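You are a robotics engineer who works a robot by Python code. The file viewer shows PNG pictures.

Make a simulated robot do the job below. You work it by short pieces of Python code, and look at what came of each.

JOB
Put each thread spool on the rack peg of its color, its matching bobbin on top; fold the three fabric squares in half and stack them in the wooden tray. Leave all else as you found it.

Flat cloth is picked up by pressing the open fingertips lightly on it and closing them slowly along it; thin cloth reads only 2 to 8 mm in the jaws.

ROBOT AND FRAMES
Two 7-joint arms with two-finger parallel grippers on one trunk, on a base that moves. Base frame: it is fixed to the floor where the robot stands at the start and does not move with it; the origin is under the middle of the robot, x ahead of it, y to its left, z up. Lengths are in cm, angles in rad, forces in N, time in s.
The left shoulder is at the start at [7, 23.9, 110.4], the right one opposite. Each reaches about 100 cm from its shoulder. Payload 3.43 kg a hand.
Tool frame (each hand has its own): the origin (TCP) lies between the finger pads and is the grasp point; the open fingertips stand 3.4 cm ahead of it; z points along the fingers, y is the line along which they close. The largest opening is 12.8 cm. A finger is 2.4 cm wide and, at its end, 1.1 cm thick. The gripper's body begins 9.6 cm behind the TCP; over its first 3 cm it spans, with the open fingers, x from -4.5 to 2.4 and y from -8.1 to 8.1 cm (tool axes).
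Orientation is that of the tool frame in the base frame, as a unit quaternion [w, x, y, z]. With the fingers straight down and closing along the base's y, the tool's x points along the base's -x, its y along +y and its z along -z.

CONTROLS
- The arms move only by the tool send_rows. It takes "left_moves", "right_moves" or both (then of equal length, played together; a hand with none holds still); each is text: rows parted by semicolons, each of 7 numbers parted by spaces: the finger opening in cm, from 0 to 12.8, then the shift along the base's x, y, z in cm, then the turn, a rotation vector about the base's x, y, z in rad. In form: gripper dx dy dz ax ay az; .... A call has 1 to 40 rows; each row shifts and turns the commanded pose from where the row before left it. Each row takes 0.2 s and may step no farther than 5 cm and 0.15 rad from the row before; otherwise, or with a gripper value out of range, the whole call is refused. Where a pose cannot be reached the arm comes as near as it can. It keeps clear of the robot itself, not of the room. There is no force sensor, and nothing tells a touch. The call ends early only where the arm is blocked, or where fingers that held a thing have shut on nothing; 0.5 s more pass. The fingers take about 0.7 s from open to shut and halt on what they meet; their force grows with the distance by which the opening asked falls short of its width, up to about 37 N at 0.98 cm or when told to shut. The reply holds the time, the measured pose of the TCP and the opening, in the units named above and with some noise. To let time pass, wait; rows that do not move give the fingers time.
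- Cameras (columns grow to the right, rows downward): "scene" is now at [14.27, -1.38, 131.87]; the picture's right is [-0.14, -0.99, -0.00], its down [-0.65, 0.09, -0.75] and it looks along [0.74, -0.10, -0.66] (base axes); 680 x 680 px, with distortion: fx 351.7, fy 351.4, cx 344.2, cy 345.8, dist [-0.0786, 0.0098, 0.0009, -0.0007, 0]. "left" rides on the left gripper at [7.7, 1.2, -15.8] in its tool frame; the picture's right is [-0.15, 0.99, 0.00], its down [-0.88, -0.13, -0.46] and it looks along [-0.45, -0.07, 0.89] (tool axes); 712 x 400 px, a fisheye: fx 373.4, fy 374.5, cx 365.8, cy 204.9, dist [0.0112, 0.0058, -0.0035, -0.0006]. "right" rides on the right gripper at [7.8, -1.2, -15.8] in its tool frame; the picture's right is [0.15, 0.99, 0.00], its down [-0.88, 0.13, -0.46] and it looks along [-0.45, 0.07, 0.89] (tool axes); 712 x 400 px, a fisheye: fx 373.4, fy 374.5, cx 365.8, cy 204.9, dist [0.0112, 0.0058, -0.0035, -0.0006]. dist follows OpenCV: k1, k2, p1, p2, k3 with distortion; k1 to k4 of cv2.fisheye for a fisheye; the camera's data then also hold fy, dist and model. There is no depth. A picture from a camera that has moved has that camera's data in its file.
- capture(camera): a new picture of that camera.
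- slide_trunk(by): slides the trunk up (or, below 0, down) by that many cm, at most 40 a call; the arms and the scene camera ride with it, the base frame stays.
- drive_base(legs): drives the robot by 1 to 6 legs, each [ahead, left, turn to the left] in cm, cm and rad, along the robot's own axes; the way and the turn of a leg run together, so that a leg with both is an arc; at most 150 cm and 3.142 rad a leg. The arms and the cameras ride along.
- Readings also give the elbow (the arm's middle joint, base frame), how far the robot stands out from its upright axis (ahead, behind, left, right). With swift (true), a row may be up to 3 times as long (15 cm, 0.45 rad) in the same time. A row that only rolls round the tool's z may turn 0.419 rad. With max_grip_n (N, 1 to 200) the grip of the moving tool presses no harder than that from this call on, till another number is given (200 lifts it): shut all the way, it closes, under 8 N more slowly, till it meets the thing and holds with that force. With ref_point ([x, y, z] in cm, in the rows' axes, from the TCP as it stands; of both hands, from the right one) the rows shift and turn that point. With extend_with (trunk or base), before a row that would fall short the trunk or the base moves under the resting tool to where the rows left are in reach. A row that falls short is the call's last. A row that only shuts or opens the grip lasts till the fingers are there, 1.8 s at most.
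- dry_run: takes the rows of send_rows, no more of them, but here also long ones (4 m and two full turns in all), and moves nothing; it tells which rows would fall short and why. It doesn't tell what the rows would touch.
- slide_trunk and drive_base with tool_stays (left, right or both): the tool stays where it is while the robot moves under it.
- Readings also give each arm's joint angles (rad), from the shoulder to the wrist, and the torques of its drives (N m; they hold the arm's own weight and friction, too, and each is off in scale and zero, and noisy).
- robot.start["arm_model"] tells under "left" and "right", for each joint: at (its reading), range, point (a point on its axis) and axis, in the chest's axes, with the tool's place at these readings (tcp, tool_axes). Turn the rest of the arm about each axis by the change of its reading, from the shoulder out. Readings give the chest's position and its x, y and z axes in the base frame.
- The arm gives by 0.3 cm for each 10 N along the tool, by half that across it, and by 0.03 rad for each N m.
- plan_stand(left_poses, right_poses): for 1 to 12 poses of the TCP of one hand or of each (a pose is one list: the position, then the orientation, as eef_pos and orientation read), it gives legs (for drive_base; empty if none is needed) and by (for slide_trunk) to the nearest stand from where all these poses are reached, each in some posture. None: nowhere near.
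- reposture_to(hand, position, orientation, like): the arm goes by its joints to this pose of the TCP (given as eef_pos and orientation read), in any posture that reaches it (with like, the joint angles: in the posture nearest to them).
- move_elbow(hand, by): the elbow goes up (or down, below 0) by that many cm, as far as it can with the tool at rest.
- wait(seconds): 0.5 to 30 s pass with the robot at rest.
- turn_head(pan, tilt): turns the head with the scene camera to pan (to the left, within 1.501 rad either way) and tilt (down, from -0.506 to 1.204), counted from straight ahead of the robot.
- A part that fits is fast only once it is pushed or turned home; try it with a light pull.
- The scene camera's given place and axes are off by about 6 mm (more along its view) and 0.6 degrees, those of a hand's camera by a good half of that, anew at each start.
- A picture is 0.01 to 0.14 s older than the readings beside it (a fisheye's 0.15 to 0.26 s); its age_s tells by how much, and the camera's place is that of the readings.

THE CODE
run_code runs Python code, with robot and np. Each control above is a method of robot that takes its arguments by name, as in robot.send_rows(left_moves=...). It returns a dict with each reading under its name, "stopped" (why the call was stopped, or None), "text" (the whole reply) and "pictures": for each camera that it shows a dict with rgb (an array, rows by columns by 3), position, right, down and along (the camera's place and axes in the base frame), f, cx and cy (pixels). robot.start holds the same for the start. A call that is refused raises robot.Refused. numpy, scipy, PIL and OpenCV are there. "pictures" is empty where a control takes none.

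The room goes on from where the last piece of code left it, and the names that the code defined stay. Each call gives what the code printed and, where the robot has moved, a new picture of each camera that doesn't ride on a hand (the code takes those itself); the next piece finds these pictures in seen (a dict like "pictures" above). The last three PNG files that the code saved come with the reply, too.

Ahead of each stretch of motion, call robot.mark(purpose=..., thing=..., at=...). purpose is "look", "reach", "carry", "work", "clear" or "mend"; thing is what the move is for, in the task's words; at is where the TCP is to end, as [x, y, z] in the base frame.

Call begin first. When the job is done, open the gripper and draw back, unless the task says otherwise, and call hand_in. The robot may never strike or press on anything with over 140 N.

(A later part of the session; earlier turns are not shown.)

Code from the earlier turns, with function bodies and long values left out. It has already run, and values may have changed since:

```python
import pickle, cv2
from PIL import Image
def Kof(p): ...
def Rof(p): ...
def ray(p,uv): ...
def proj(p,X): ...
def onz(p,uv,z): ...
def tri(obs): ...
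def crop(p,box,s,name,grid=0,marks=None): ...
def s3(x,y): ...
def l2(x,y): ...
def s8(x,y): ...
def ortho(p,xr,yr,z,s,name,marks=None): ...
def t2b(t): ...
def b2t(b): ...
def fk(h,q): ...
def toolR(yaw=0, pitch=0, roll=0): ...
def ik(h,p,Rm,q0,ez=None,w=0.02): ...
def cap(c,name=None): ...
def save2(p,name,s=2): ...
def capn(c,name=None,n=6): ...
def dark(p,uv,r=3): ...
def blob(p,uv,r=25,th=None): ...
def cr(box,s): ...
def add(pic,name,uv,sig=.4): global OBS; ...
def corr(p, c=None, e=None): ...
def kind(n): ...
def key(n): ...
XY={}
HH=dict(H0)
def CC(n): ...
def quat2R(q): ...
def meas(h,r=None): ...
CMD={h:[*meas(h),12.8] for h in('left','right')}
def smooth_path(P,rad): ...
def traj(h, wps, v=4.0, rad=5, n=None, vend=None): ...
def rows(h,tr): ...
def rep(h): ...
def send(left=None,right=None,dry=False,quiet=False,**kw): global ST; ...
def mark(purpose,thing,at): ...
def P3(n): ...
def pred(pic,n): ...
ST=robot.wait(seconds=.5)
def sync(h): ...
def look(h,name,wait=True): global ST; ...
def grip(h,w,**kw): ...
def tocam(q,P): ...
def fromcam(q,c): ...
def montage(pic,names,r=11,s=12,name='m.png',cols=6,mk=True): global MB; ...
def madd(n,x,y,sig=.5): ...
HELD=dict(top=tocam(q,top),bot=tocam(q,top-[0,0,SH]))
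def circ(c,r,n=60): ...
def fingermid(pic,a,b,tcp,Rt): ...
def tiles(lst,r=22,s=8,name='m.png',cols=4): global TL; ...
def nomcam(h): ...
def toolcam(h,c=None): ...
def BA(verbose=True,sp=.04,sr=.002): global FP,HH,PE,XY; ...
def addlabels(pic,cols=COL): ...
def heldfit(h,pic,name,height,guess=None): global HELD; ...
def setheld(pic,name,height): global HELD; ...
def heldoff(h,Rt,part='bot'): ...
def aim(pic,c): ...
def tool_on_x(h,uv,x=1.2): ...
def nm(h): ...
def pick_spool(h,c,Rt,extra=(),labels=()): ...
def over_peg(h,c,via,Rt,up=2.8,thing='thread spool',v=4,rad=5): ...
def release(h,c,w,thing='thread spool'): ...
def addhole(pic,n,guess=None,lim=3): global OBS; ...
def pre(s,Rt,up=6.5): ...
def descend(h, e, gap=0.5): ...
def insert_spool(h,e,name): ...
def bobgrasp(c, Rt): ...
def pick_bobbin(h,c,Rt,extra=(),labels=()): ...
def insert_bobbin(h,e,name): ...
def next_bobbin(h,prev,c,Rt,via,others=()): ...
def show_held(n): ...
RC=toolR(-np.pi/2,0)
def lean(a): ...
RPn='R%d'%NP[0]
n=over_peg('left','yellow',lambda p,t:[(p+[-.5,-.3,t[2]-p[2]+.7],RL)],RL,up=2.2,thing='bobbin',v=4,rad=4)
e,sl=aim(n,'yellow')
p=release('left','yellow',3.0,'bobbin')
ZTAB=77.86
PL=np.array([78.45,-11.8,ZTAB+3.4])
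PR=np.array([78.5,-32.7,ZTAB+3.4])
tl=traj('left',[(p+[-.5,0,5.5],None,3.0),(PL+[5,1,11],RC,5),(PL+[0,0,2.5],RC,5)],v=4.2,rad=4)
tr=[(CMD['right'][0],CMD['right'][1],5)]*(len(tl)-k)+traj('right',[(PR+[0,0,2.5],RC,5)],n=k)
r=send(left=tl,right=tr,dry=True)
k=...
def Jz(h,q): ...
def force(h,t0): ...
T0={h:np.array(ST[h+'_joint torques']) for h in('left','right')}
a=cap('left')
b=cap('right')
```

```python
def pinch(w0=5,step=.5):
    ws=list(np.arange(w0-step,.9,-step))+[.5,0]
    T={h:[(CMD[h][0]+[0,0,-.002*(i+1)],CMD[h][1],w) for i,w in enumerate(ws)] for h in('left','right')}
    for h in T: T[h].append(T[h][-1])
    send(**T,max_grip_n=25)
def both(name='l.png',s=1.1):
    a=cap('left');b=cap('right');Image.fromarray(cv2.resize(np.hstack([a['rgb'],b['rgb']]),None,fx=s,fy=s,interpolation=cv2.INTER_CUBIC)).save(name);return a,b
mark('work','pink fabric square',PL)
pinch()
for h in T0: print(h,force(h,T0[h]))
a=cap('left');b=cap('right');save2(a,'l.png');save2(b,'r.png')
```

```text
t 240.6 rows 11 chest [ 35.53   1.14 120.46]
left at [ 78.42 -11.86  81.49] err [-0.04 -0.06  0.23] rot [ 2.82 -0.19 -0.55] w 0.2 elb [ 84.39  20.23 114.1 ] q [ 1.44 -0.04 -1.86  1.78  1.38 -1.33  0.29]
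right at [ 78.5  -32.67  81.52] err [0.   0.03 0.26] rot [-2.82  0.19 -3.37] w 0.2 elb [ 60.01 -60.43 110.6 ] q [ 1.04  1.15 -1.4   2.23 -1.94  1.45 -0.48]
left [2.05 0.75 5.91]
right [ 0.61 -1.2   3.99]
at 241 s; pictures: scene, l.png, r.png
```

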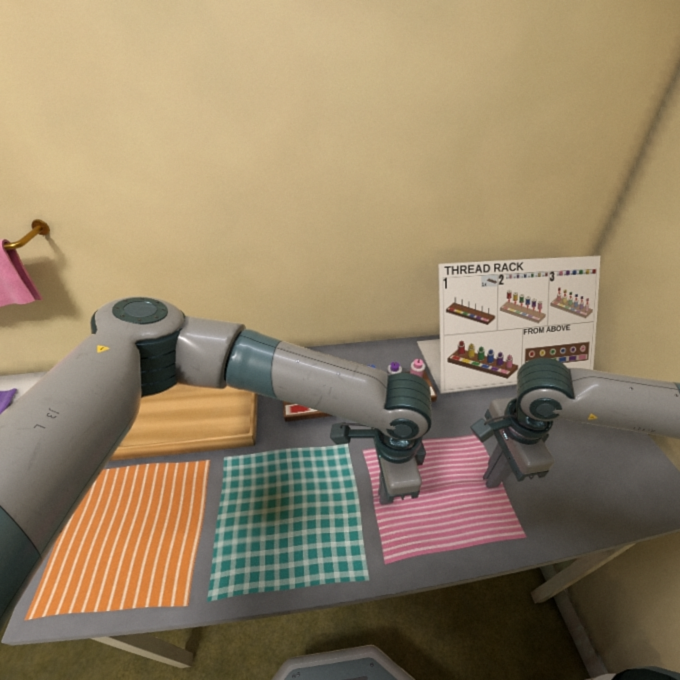

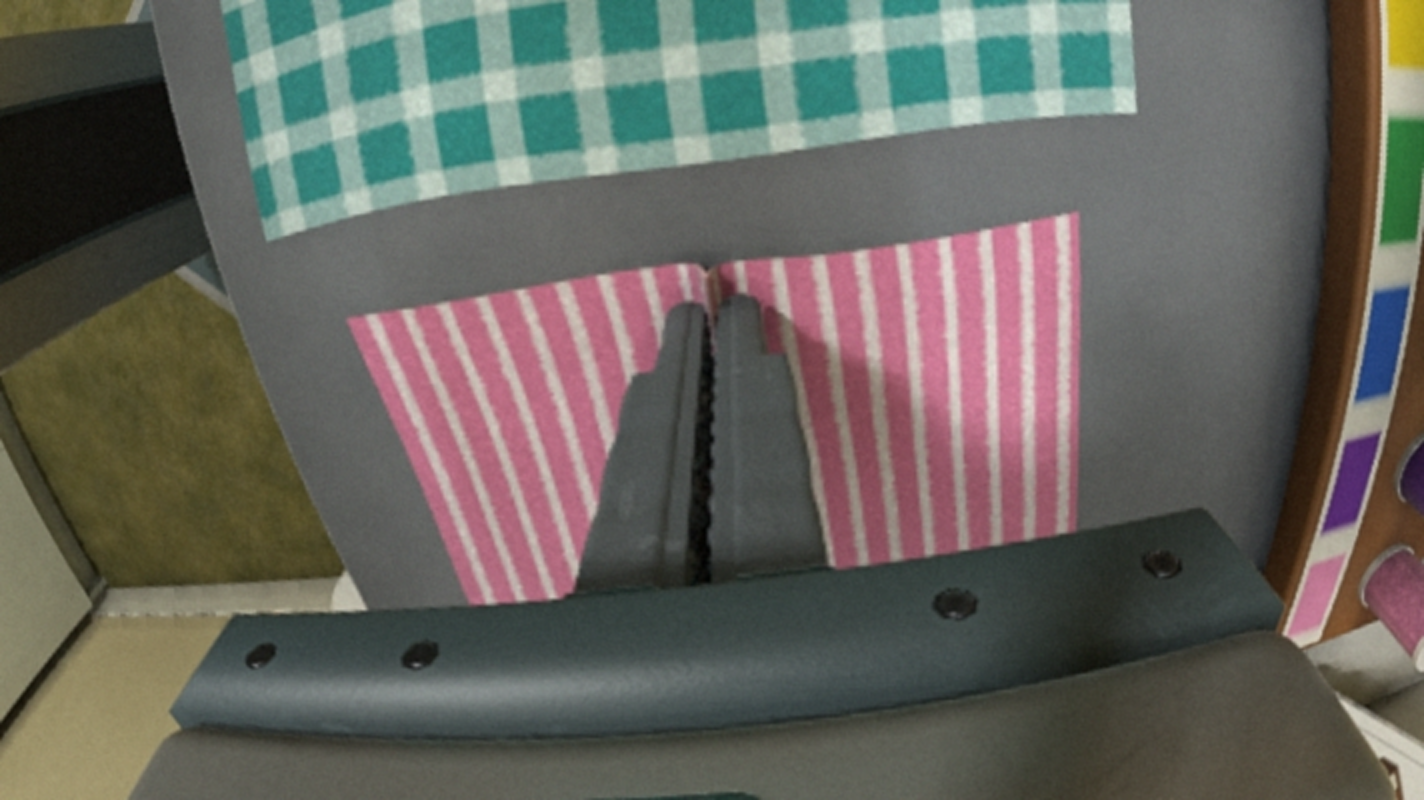

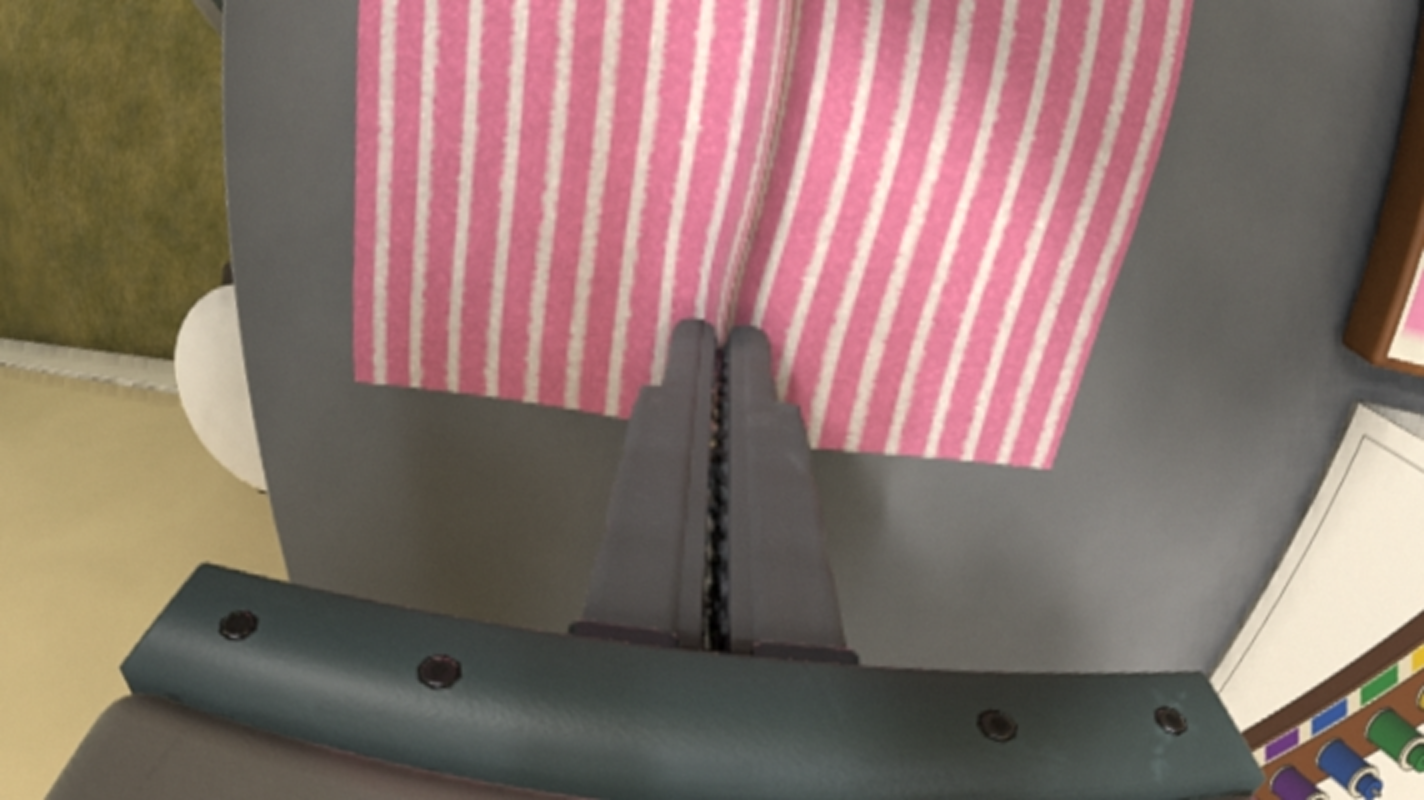

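```python
a['cam']='left';b['cam']='right'
print(onz(corr(a),[l2(347,319),l2(1080,212)],78.0),onz(corr(b),[l2(354,381),l2(1054,470)],78.0))
mark('work','pink fabric square',PL+[0,0,16])
send(left=traj('left',[(PL+[0,0,8],),(PL+[1,2,16],)],n=13,rad=4),right=traj('right',[(PR+[0,0,8],),(PR+[1,2,16],)],n=13,rad=4))
a=cap('left');b=cap('right');save2(a,'l.png');save2(b,'r.png')
s=cap('scene');crop(s,(320,330,600,580),5,'s.png')
```

```text
[[67.41 -9.51 78.  ]
 [89.03 -9.48 78.  ]] [[ 67.63 -34.78  78.  ]
 [ 89.46 -34.77  78.  ]]
t 243.8 rows 13 chest [ 35.64   1.11 120.37]
left at [79.5  -9.84 97.28] err [ 0.04 -0.04  0.02] rot [ 3.01  2.63 -0.55] w 0.2 elb [ 84.92  23.38 124.9 ] q [ 1.68  0.03 -1.67  1.89  1.65 -1.45  0.27]
right at [ 79.5  -30.74  97.35] err [ 0.   -0.04  0.09] rot [ 0.    0.   -3.37] w 0.2 elb [ 63.11 -59.94 116.5 ] q [ 1.34  1.12 -1.26  2.31 -1.58  1.71 -0.4 ]
at 244 s; pictures: scene, l.png, r.png, s.png
```

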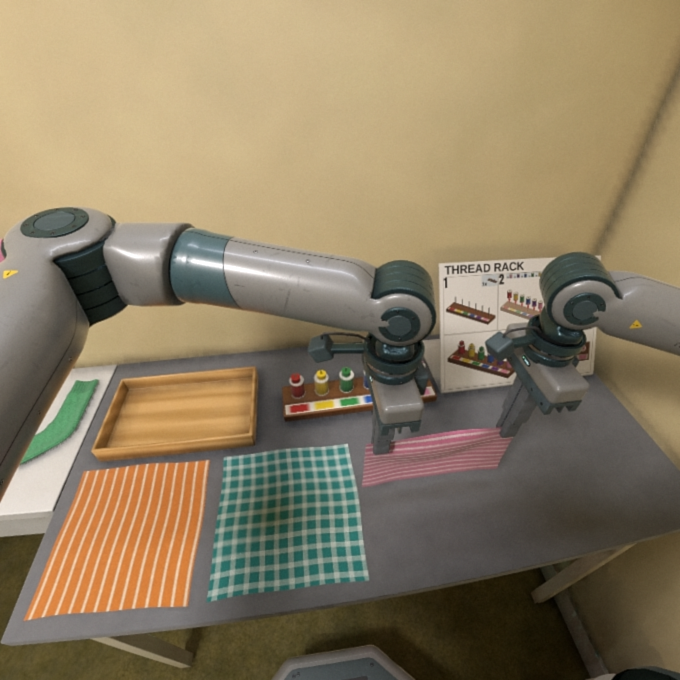

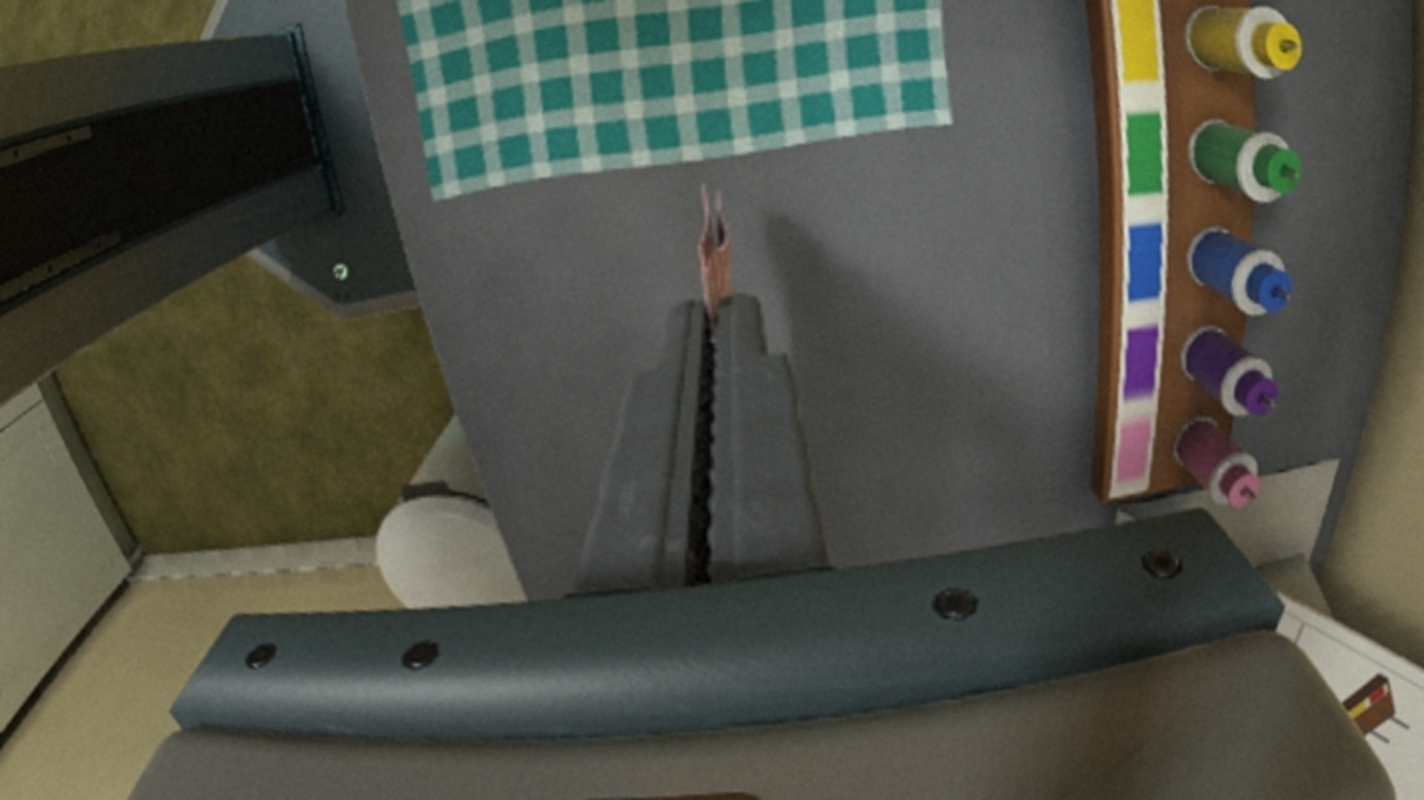

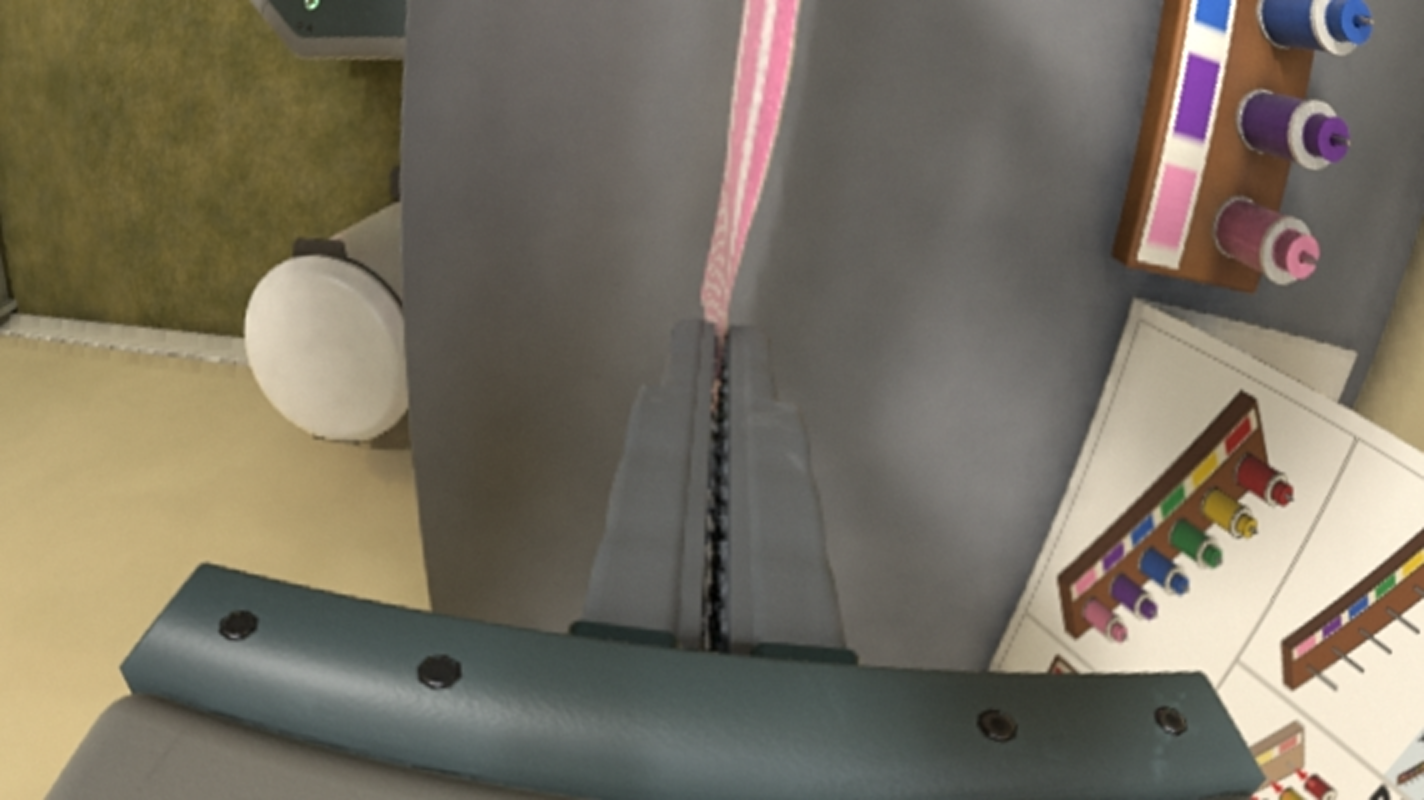

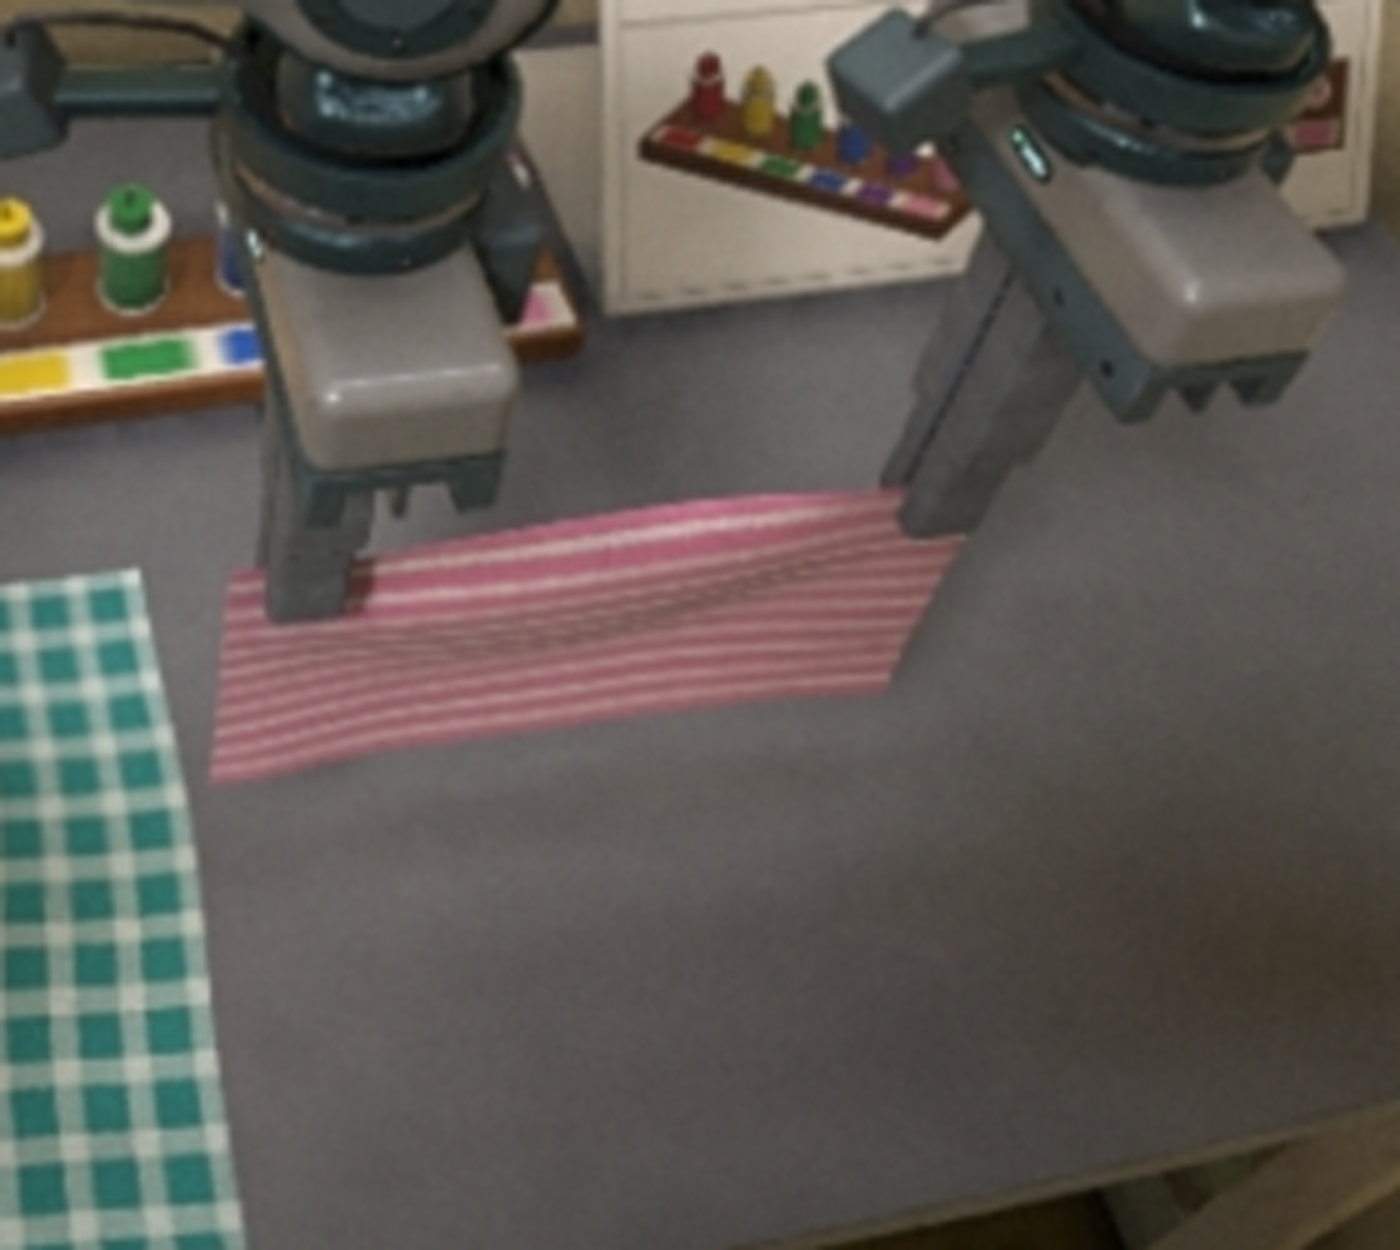

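```python
def tipw(u,v,z,a,g=None):
    Rt=lean(a);return (np.array([u,v,z])-3.4*Rt[:,2],Rt,g)
def sep(): return CMD['left'][0][1]-CMD['right'][0][1]
def duo(path,v=3.0,rad=5,n=None,d=None,**kw):
    # path: (u, v centre, z of the tips, lean, grip); both hands keep their distance
    d=sep() if d is None else d;du=(CMD['left'][0][0]-CMD['right'][0][0])*0
    L_=traj('left',[tipw(p[0],p[1]+d/2,*p[2:]) for p in path],v=v,rad=rad,n=n)
    R_=traj('right',[tipw(p[0],p[1]-d/2,*p[2:]) for p in path],v=v,rad=rad,n=len(L_))
    return send(left=L_,right=R_,**kw)
VC=28.5;ZF=78.6
sync('left');sync('right');print(sep())
carry=[(84,24,95,.12),(109.6,VC,95,.2)]
lay=[(109.8,VC,ZF+12,.2),(102.3,VC,ZF+6.0,.33),(98.4,VC,ZF+1.4,.5)]
_=duo(carry+lay,v=3.5,rad=3,dry=True)
```

```text
20.89976534317684
28 rows: every row is in reach
at 244 s; pictures: scene
```

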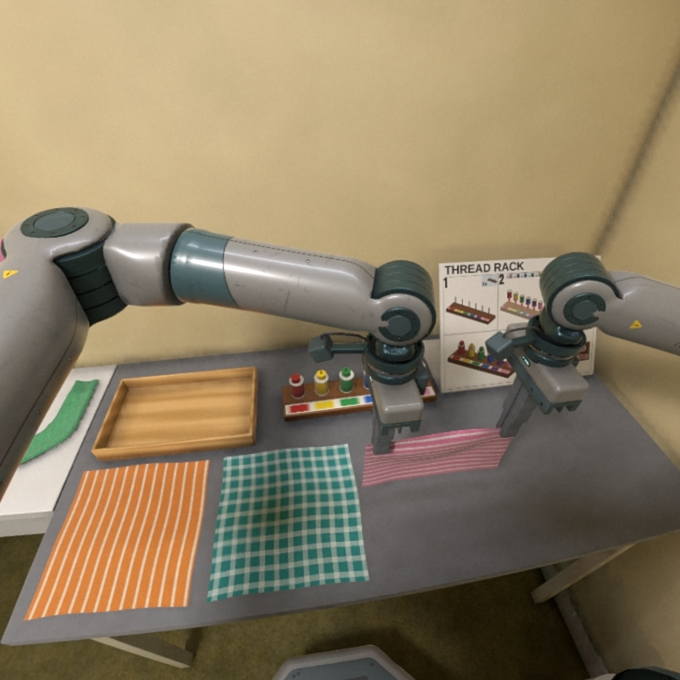

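```python
mark('carry','pink fabric square',tipw(98.4,VC+10.45,ZF+1.4,.5)[0])
duo([(84,24,95,.12),(108,VC,95,.2),(109.0,VC,ZF+12.2,.2)],v=3.2,rad=7)
ST=robot.wait(seconds=.5)
a=cap('left');b=cap('right');save2(a,'l.png');save2(b,'r.png')
s=cap('scene');crop(s,(70,290,320,480),6,'s.png')
```

```text
t 250.3 rows 24 chest [ 35.78   1.6  120.29]
left at [108.24  38.94  94.11] err [-0.09 -0.01 -0.02] rot [ 3.88  3.79 -0.91] w 0.2 elb [ 73.54  54.7  121.6 ] q [ 1.63  0.83 -1.74  1.43  1.51 -1.29 -0.95]
right at [108.25  18.14  94.09] err [-0.08  0.09 -0.04] rot [-3.43  0.05 -1.64] w 0.2 elb [ 82.91  -9.24 118.4 ] q [ 1.52 -0.24 -1.56  0.79 -1.8   1.45 -0.53]
at 251 s; pictures: scene, l.png, r.png, s.png
```

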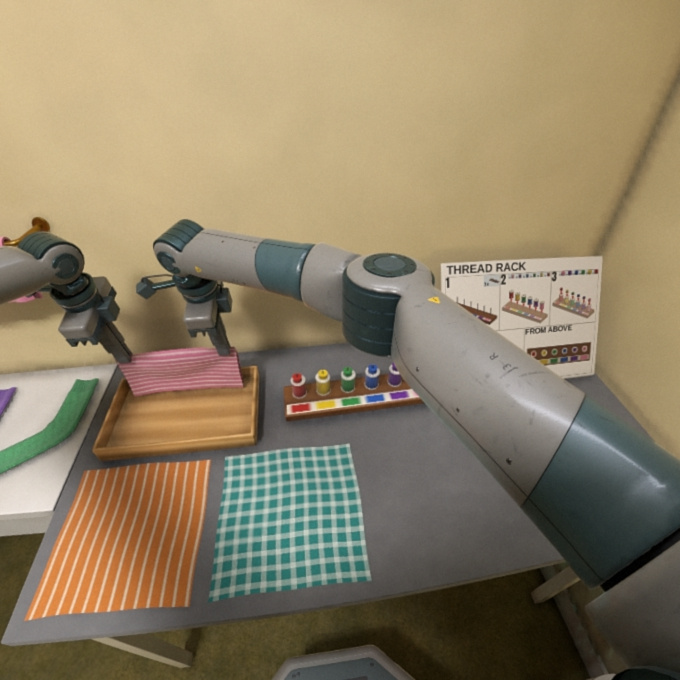

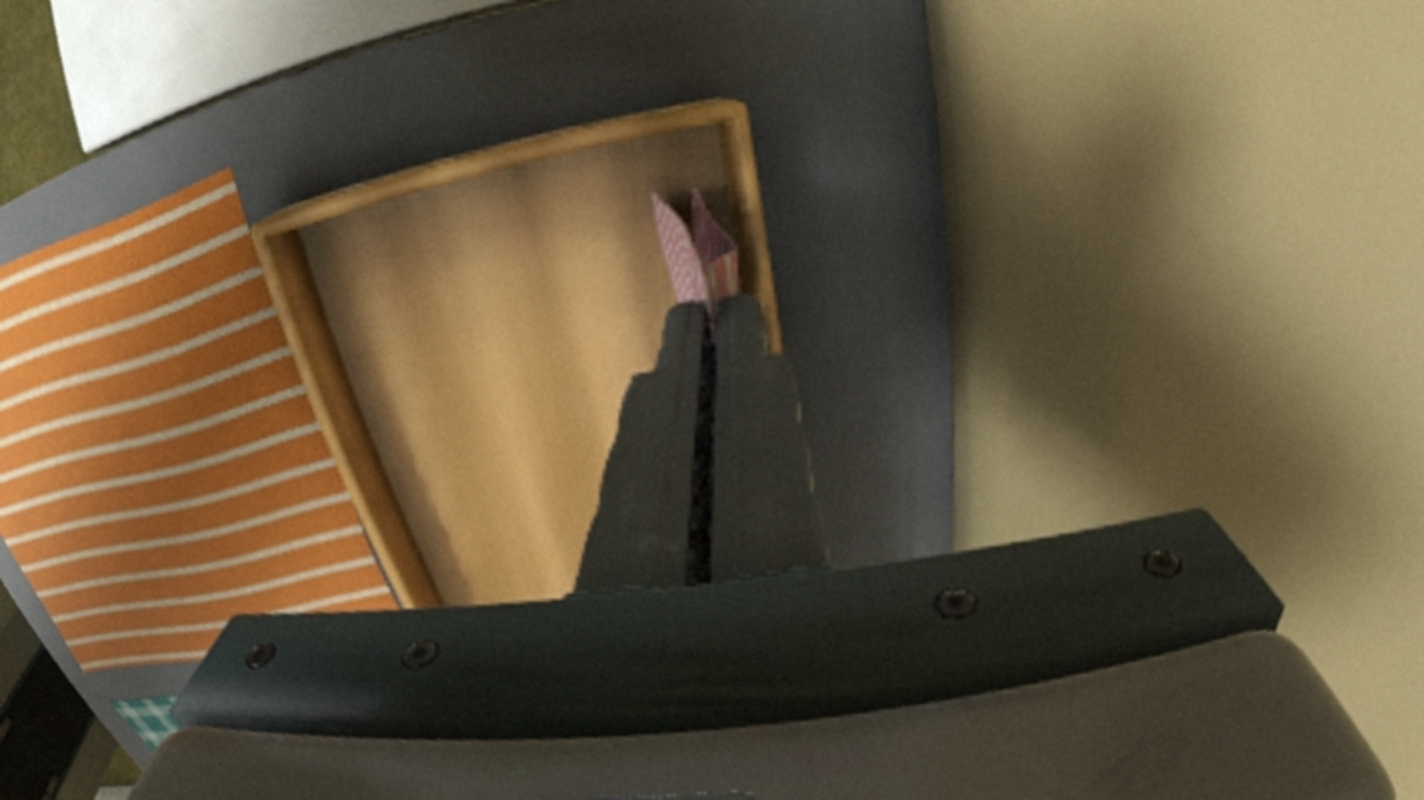

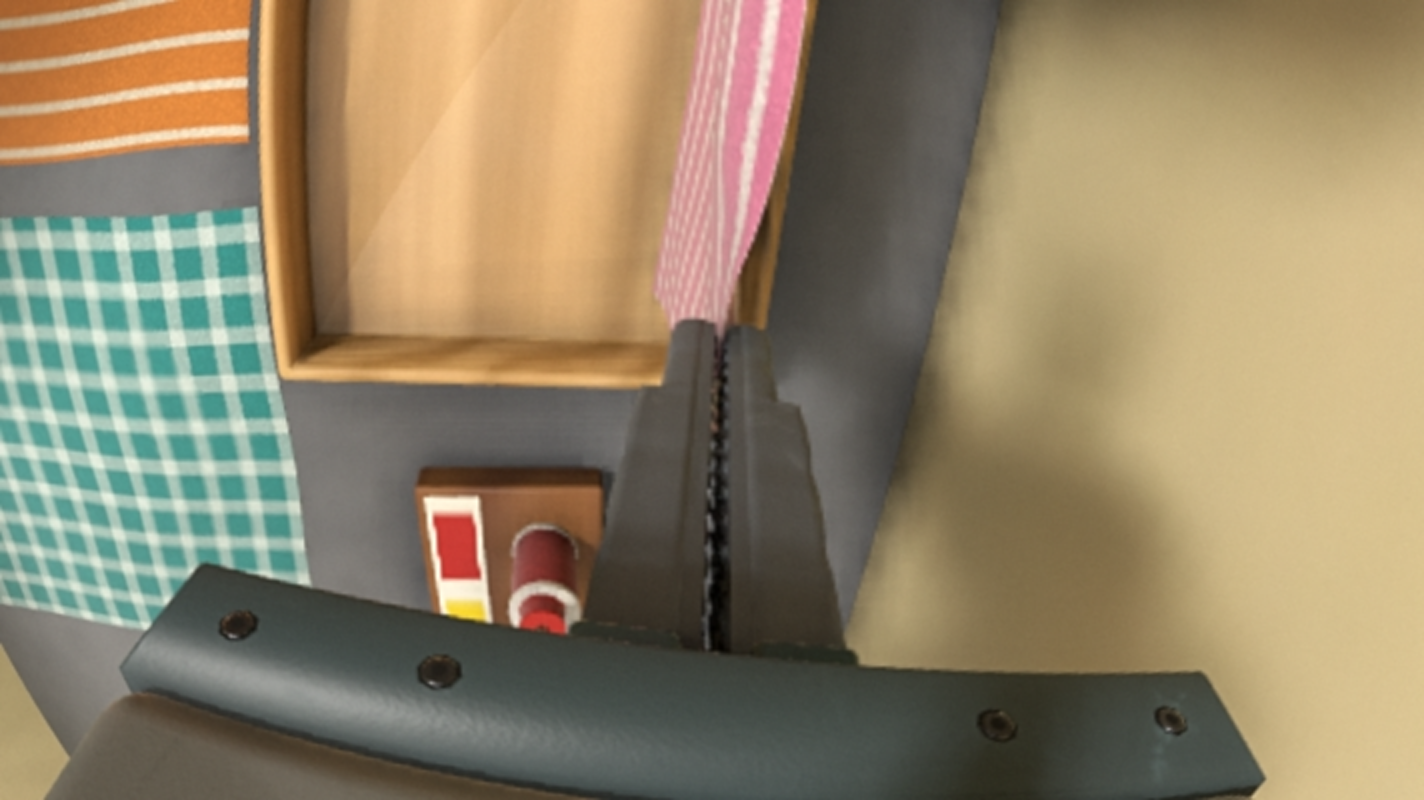

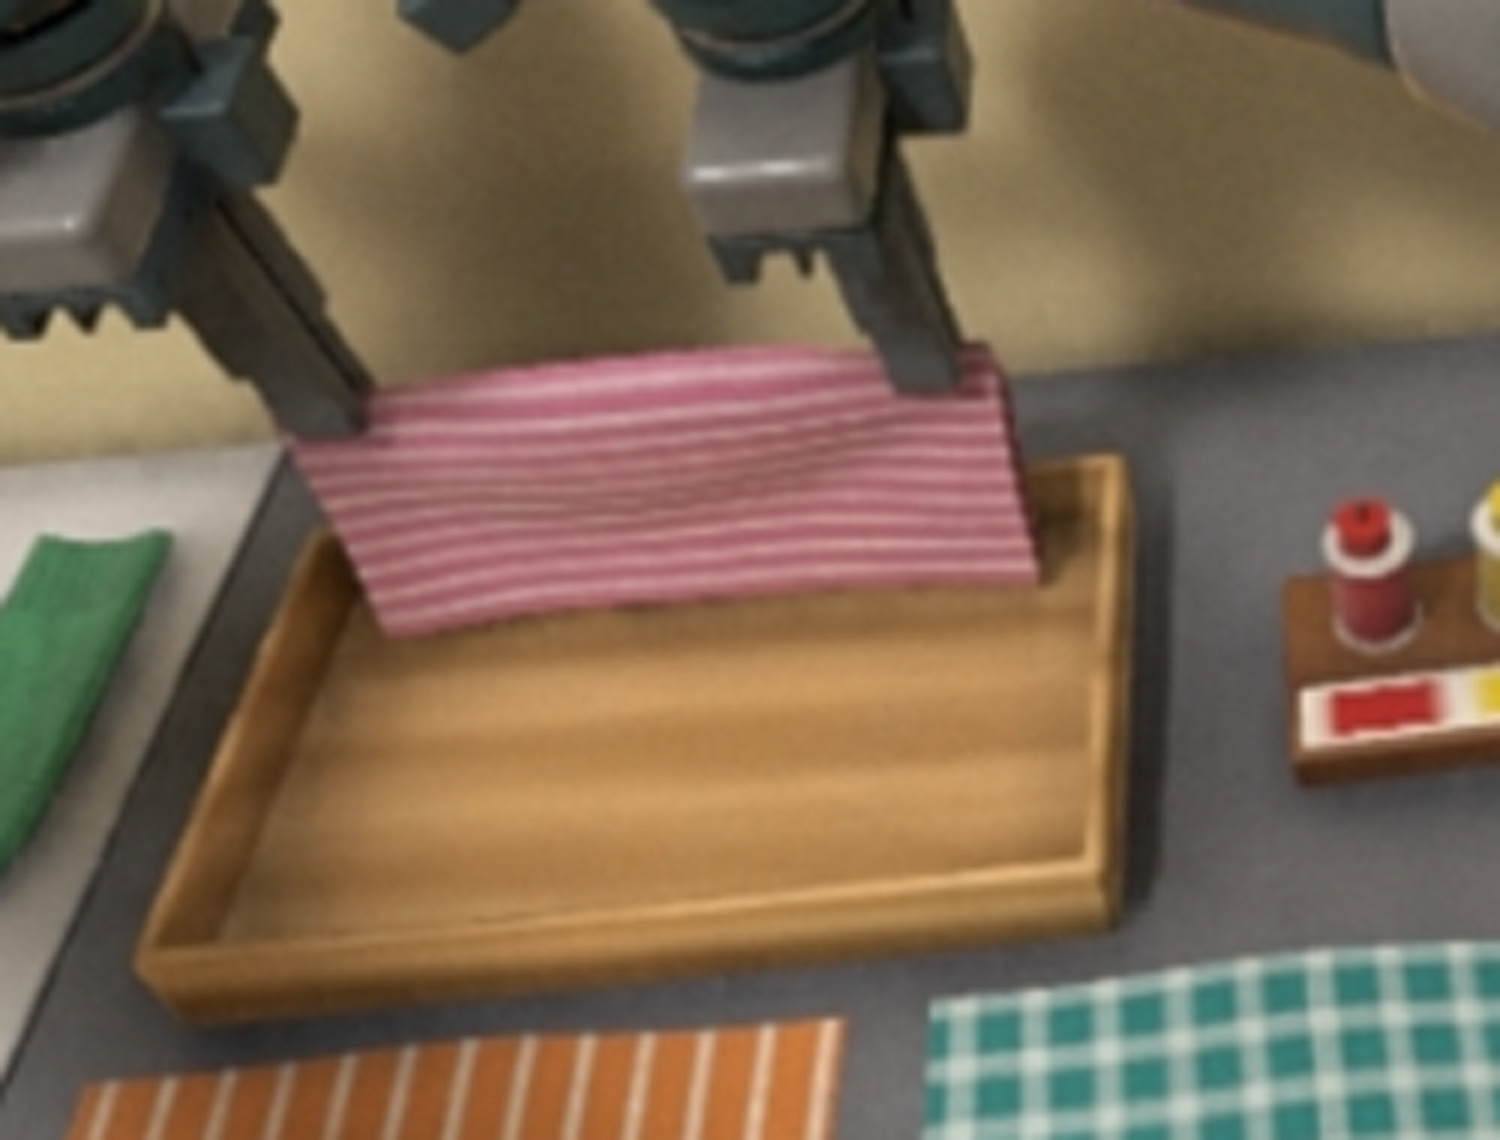

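```python
a['cam']='left';b['cam']='right';s['cam']='scene';qa,qb,qs=corr(a),corr(b),corr(s);f=cr((70,290),6)
print('bottom left near layer',tri([(qa,l2(652,191)),(qs,f(386,636))]))
print('bottom right',tri([(qb,l2(657,292)),(qs,f(1037,583))]))
top=onz(qb,l2(294,365),HH['tr']);print('inner top NR',top,'outer',onz(qb,l2(279,377),HH['tr']))
for z in(78.2,78.5,78.8,79.1): print(z,onz(qb,l2(316,335),z),onz(qb,l2(500,339),z),onz(qa,l2(724,180),z),onz(qa,l2(380,450),z))
print(onz(qb,[l2(500,371),l2(500,384)],HH['tr']),onz(qa,[l2(270,235),l2(250,228),l2(732,116),l2(745,100)],HH['tr']))
```

```text
bottom left near layer (array([108.53,  41.39,  79.33]), [0.5, 0.2])
bottom right (array([108.5 ,  16.11,  79.22]), [1.6, 0.6])
inner top NR [93.6  13.21 81.77] outer [92.85 12.65 81.77]
78.2 [93.44 12.99 78.2 ] [101.96  13.09  78.2 ] [111.79  41.05  78.2 ] [93.42 32.19 78.2 ]
78.5 [93.54 13.12 78.5 ] [101.98  13.22  78.5 ] [111.74  41.11  78.5 ] [93.54 32.32 78.5 ]
78.8 [93.65 13.25 78.8 ] [102.01  13.35  78.8 ] [111.69  41.16  78.8 ] [93.66 32.46 78.8 ]
79.1 [93.76 13.38 79.1 ] [102.03  13.47  79.1 ] [111.64  41.21  79.1 ] [93.78 32.59 79.1 ]
[[102.26  13.25  81.77]
 [102.26  12.67  81.77]] [[ 93.37  43.78  81.77]
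 [ 92.61  44.3   81.77]
 [111.86  44.07  81.77]
 [112.44  44.6   81.77]]
at 251 s; pictures: none, as the robot has not moved
```

```python
duo([(109.1,VC,89.9,.2),(106.6,VC,89.0,.22),(102.2,VC,85.0,.33)],v=1.2,rad=1)
a=cap('left');b=cap('right');save2(a,'l.png');save2(b,'r.png')
s=cap('scene');crop(s,(70,290,320,480),6,'s.png')
```

```text
t 253.4 rows 11 chest [ 35.72   1.6  120.52]
left at [101.08  38.96  88.22] err [-0.01  0.01  0.  ] rot [-5.22  8.68  3.18] w 0.2 elb [ 67.85  59.71 119.  ] q [ 1.54  1.01 -1.79  1.78  1.25 -1.11 -0.69]
right at [101.02  18.04  88.25] err [-0.08 -0.01  0.03] rot [-2.99  7.13 -2.17] w 0.2 elb [ 84.03 -14.34 115.3 ] q [ 1.45 -0.12 -1.67  1.26 -1.98  1.4  -0.13]
at 253 s; pictures: scene, l.png, r.png, s.png
```

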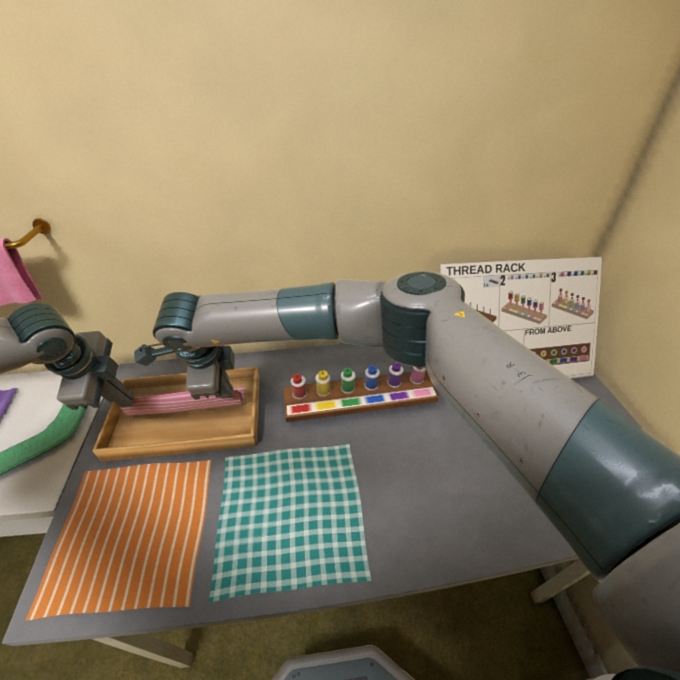

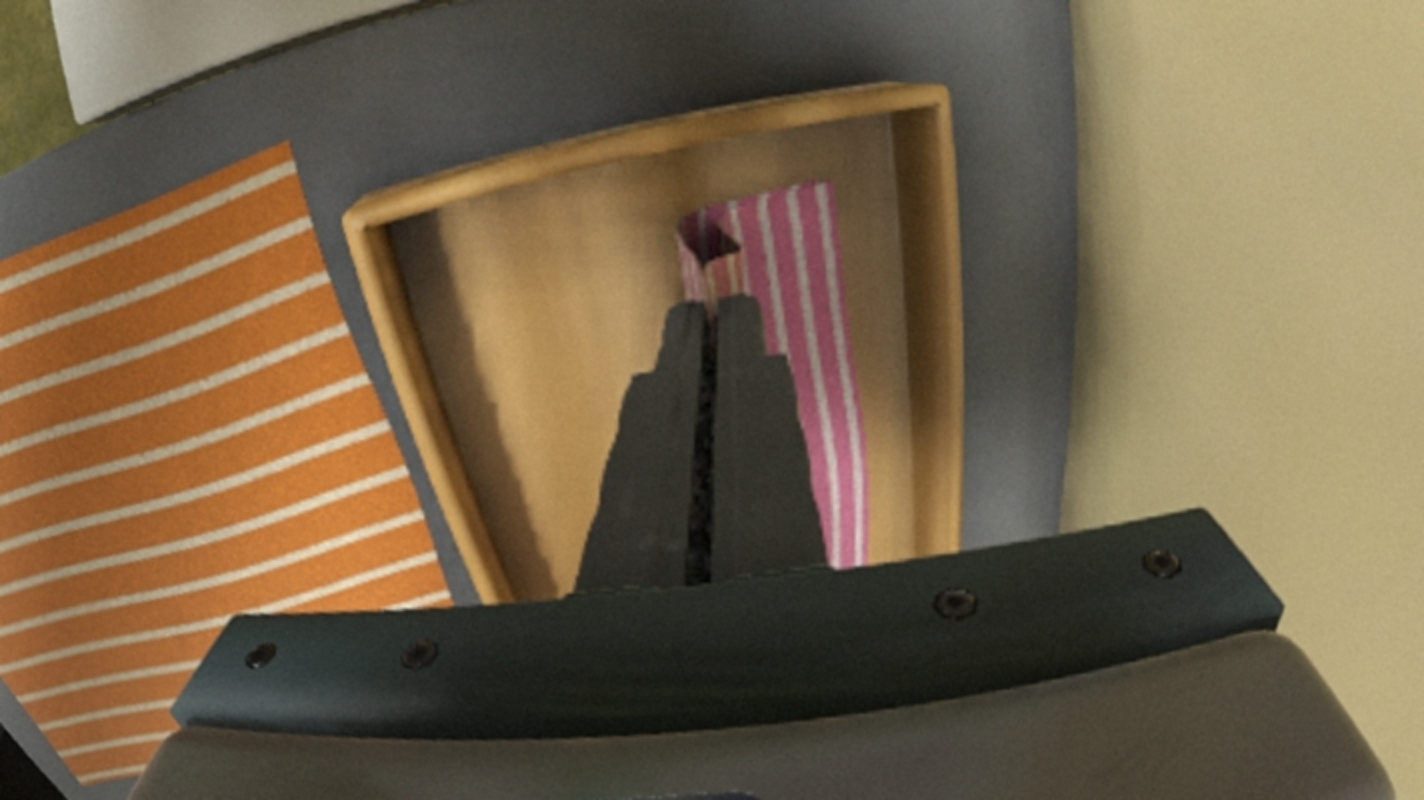

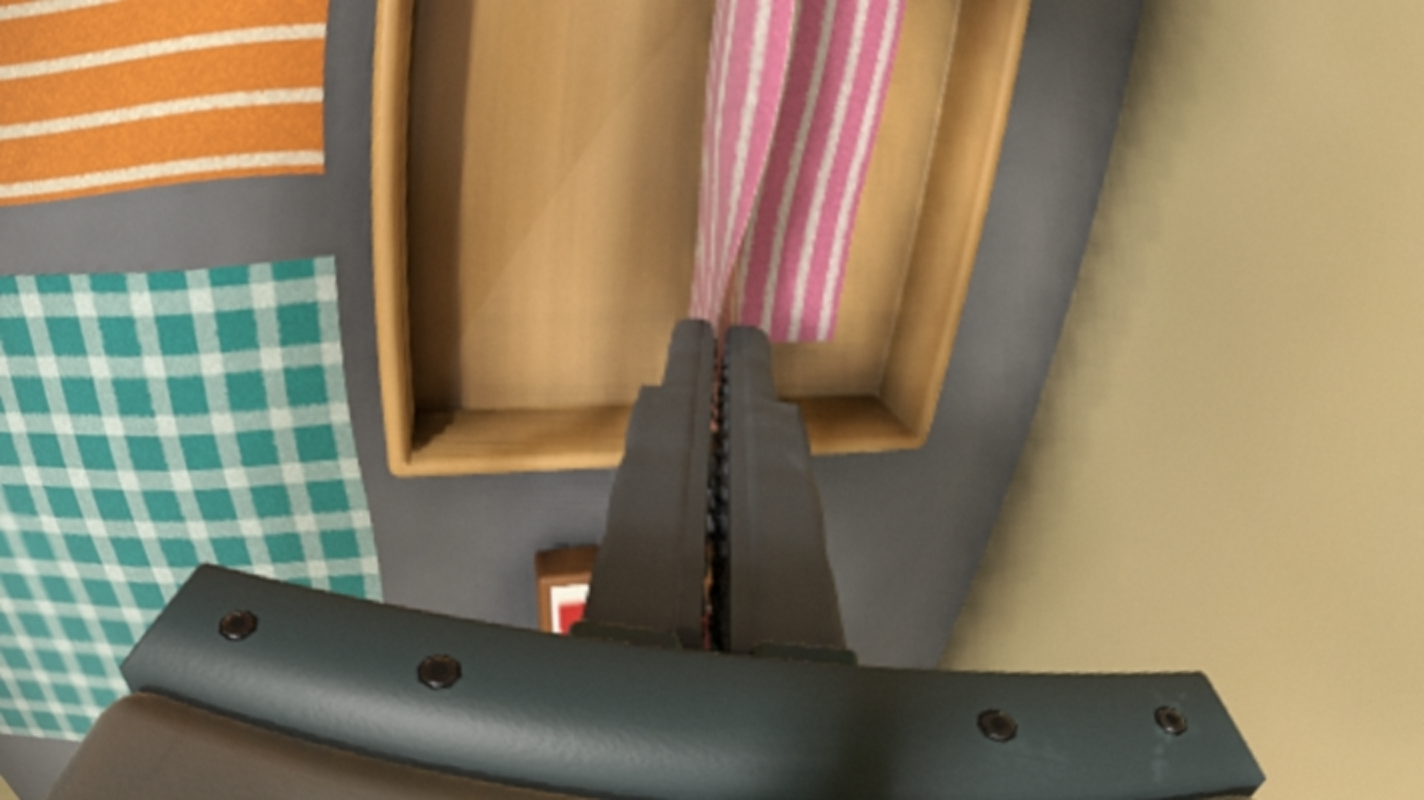

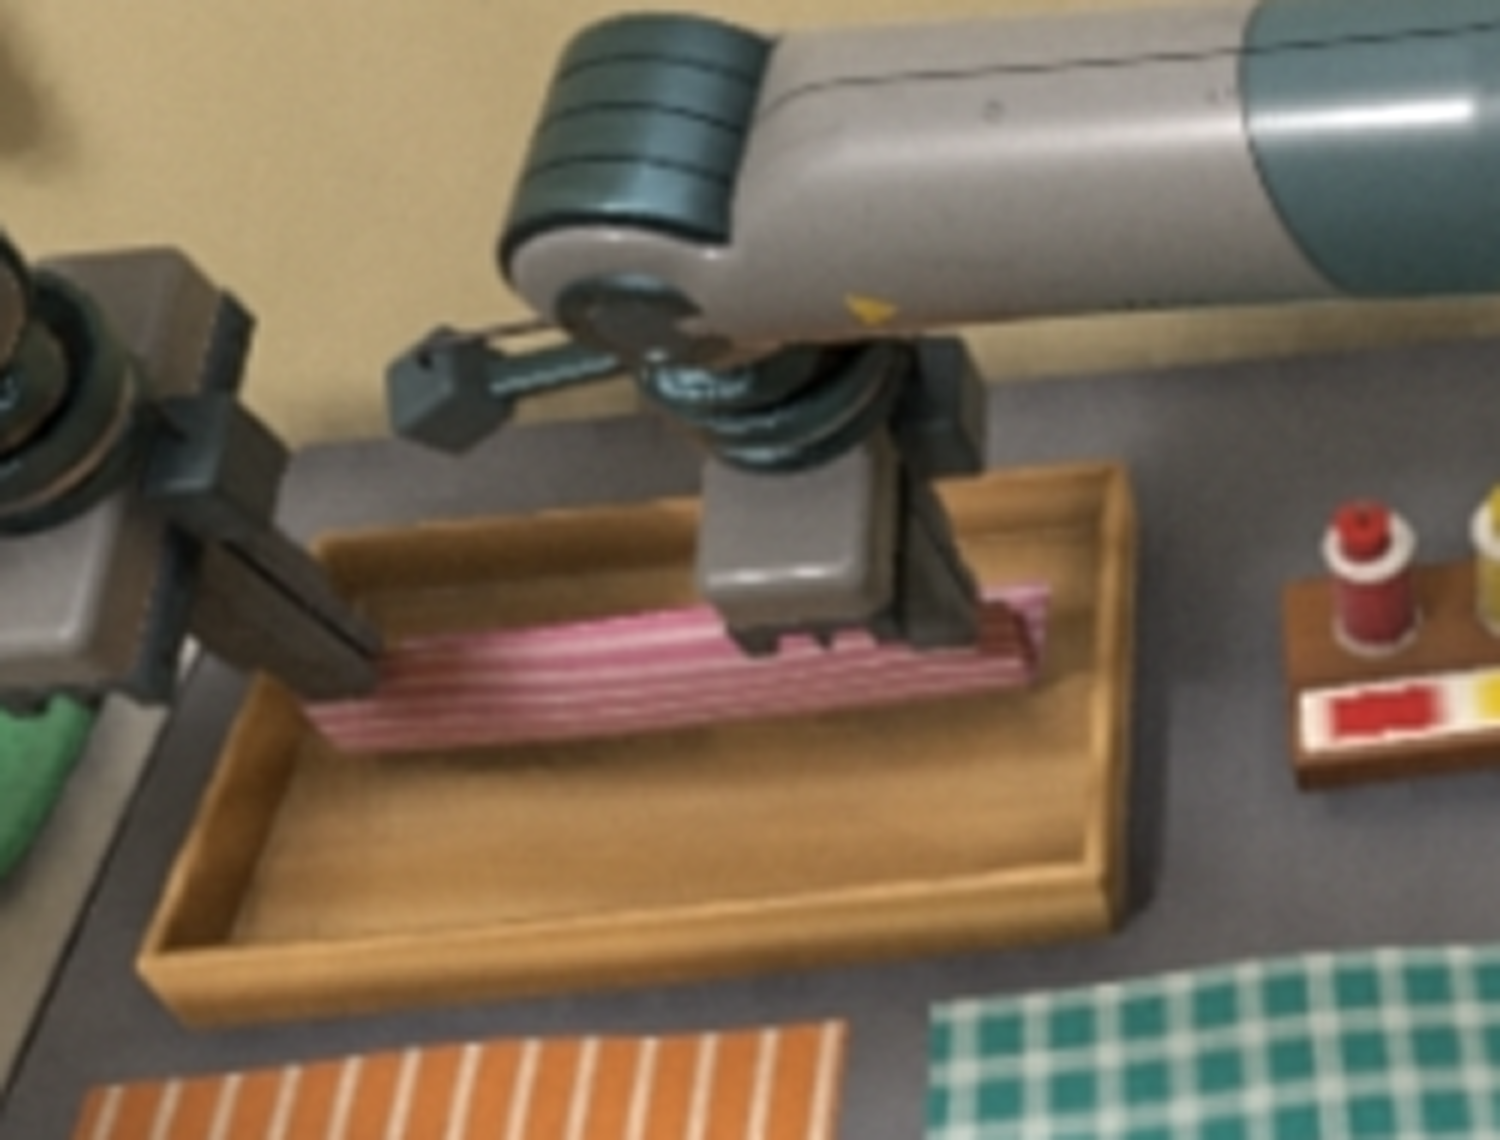

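```python
a['cam']='left';b['cam']='right'
print(onz(corr(a),l2(832,181),79.0),onz(corr(b),l2(834,340),79.0))
duo([(99.6,VC,82.3,.45),(98.0,VC,80.2,.5)],v=1.2,rad=1.5)
a=cap('left');b=cap('right');save2(a,'l.png');save2(b,'r.png')
```

```text
[108.76  41.31  79.  ] [108.94  16.15  79.  ]
t 256.2 rows 8 chest [ 35.67   1.6  120.52]
left at [96.36 38.96 83.19] err [-0.01  0.01  0.01] rot [-4.96  3.16  5.41] w 0.2 elb [ 63.37  62.34 115.8 ] q [ 1.39  1.12 -1.8   2.    0.84 -0.99 -0.41]
right at [96.33 18.09 83.11] err [-0.04  0.04 -0.07] rot [-3.19  3.38 -1.51] w 0.2 elb [ 83.56 -14.88 112.2 ] q [ 1.39 -0.11 -1.8   1.49 -2.24  1.41  0.17]
at 256 s; pictures: scene, l.png, r.png
```

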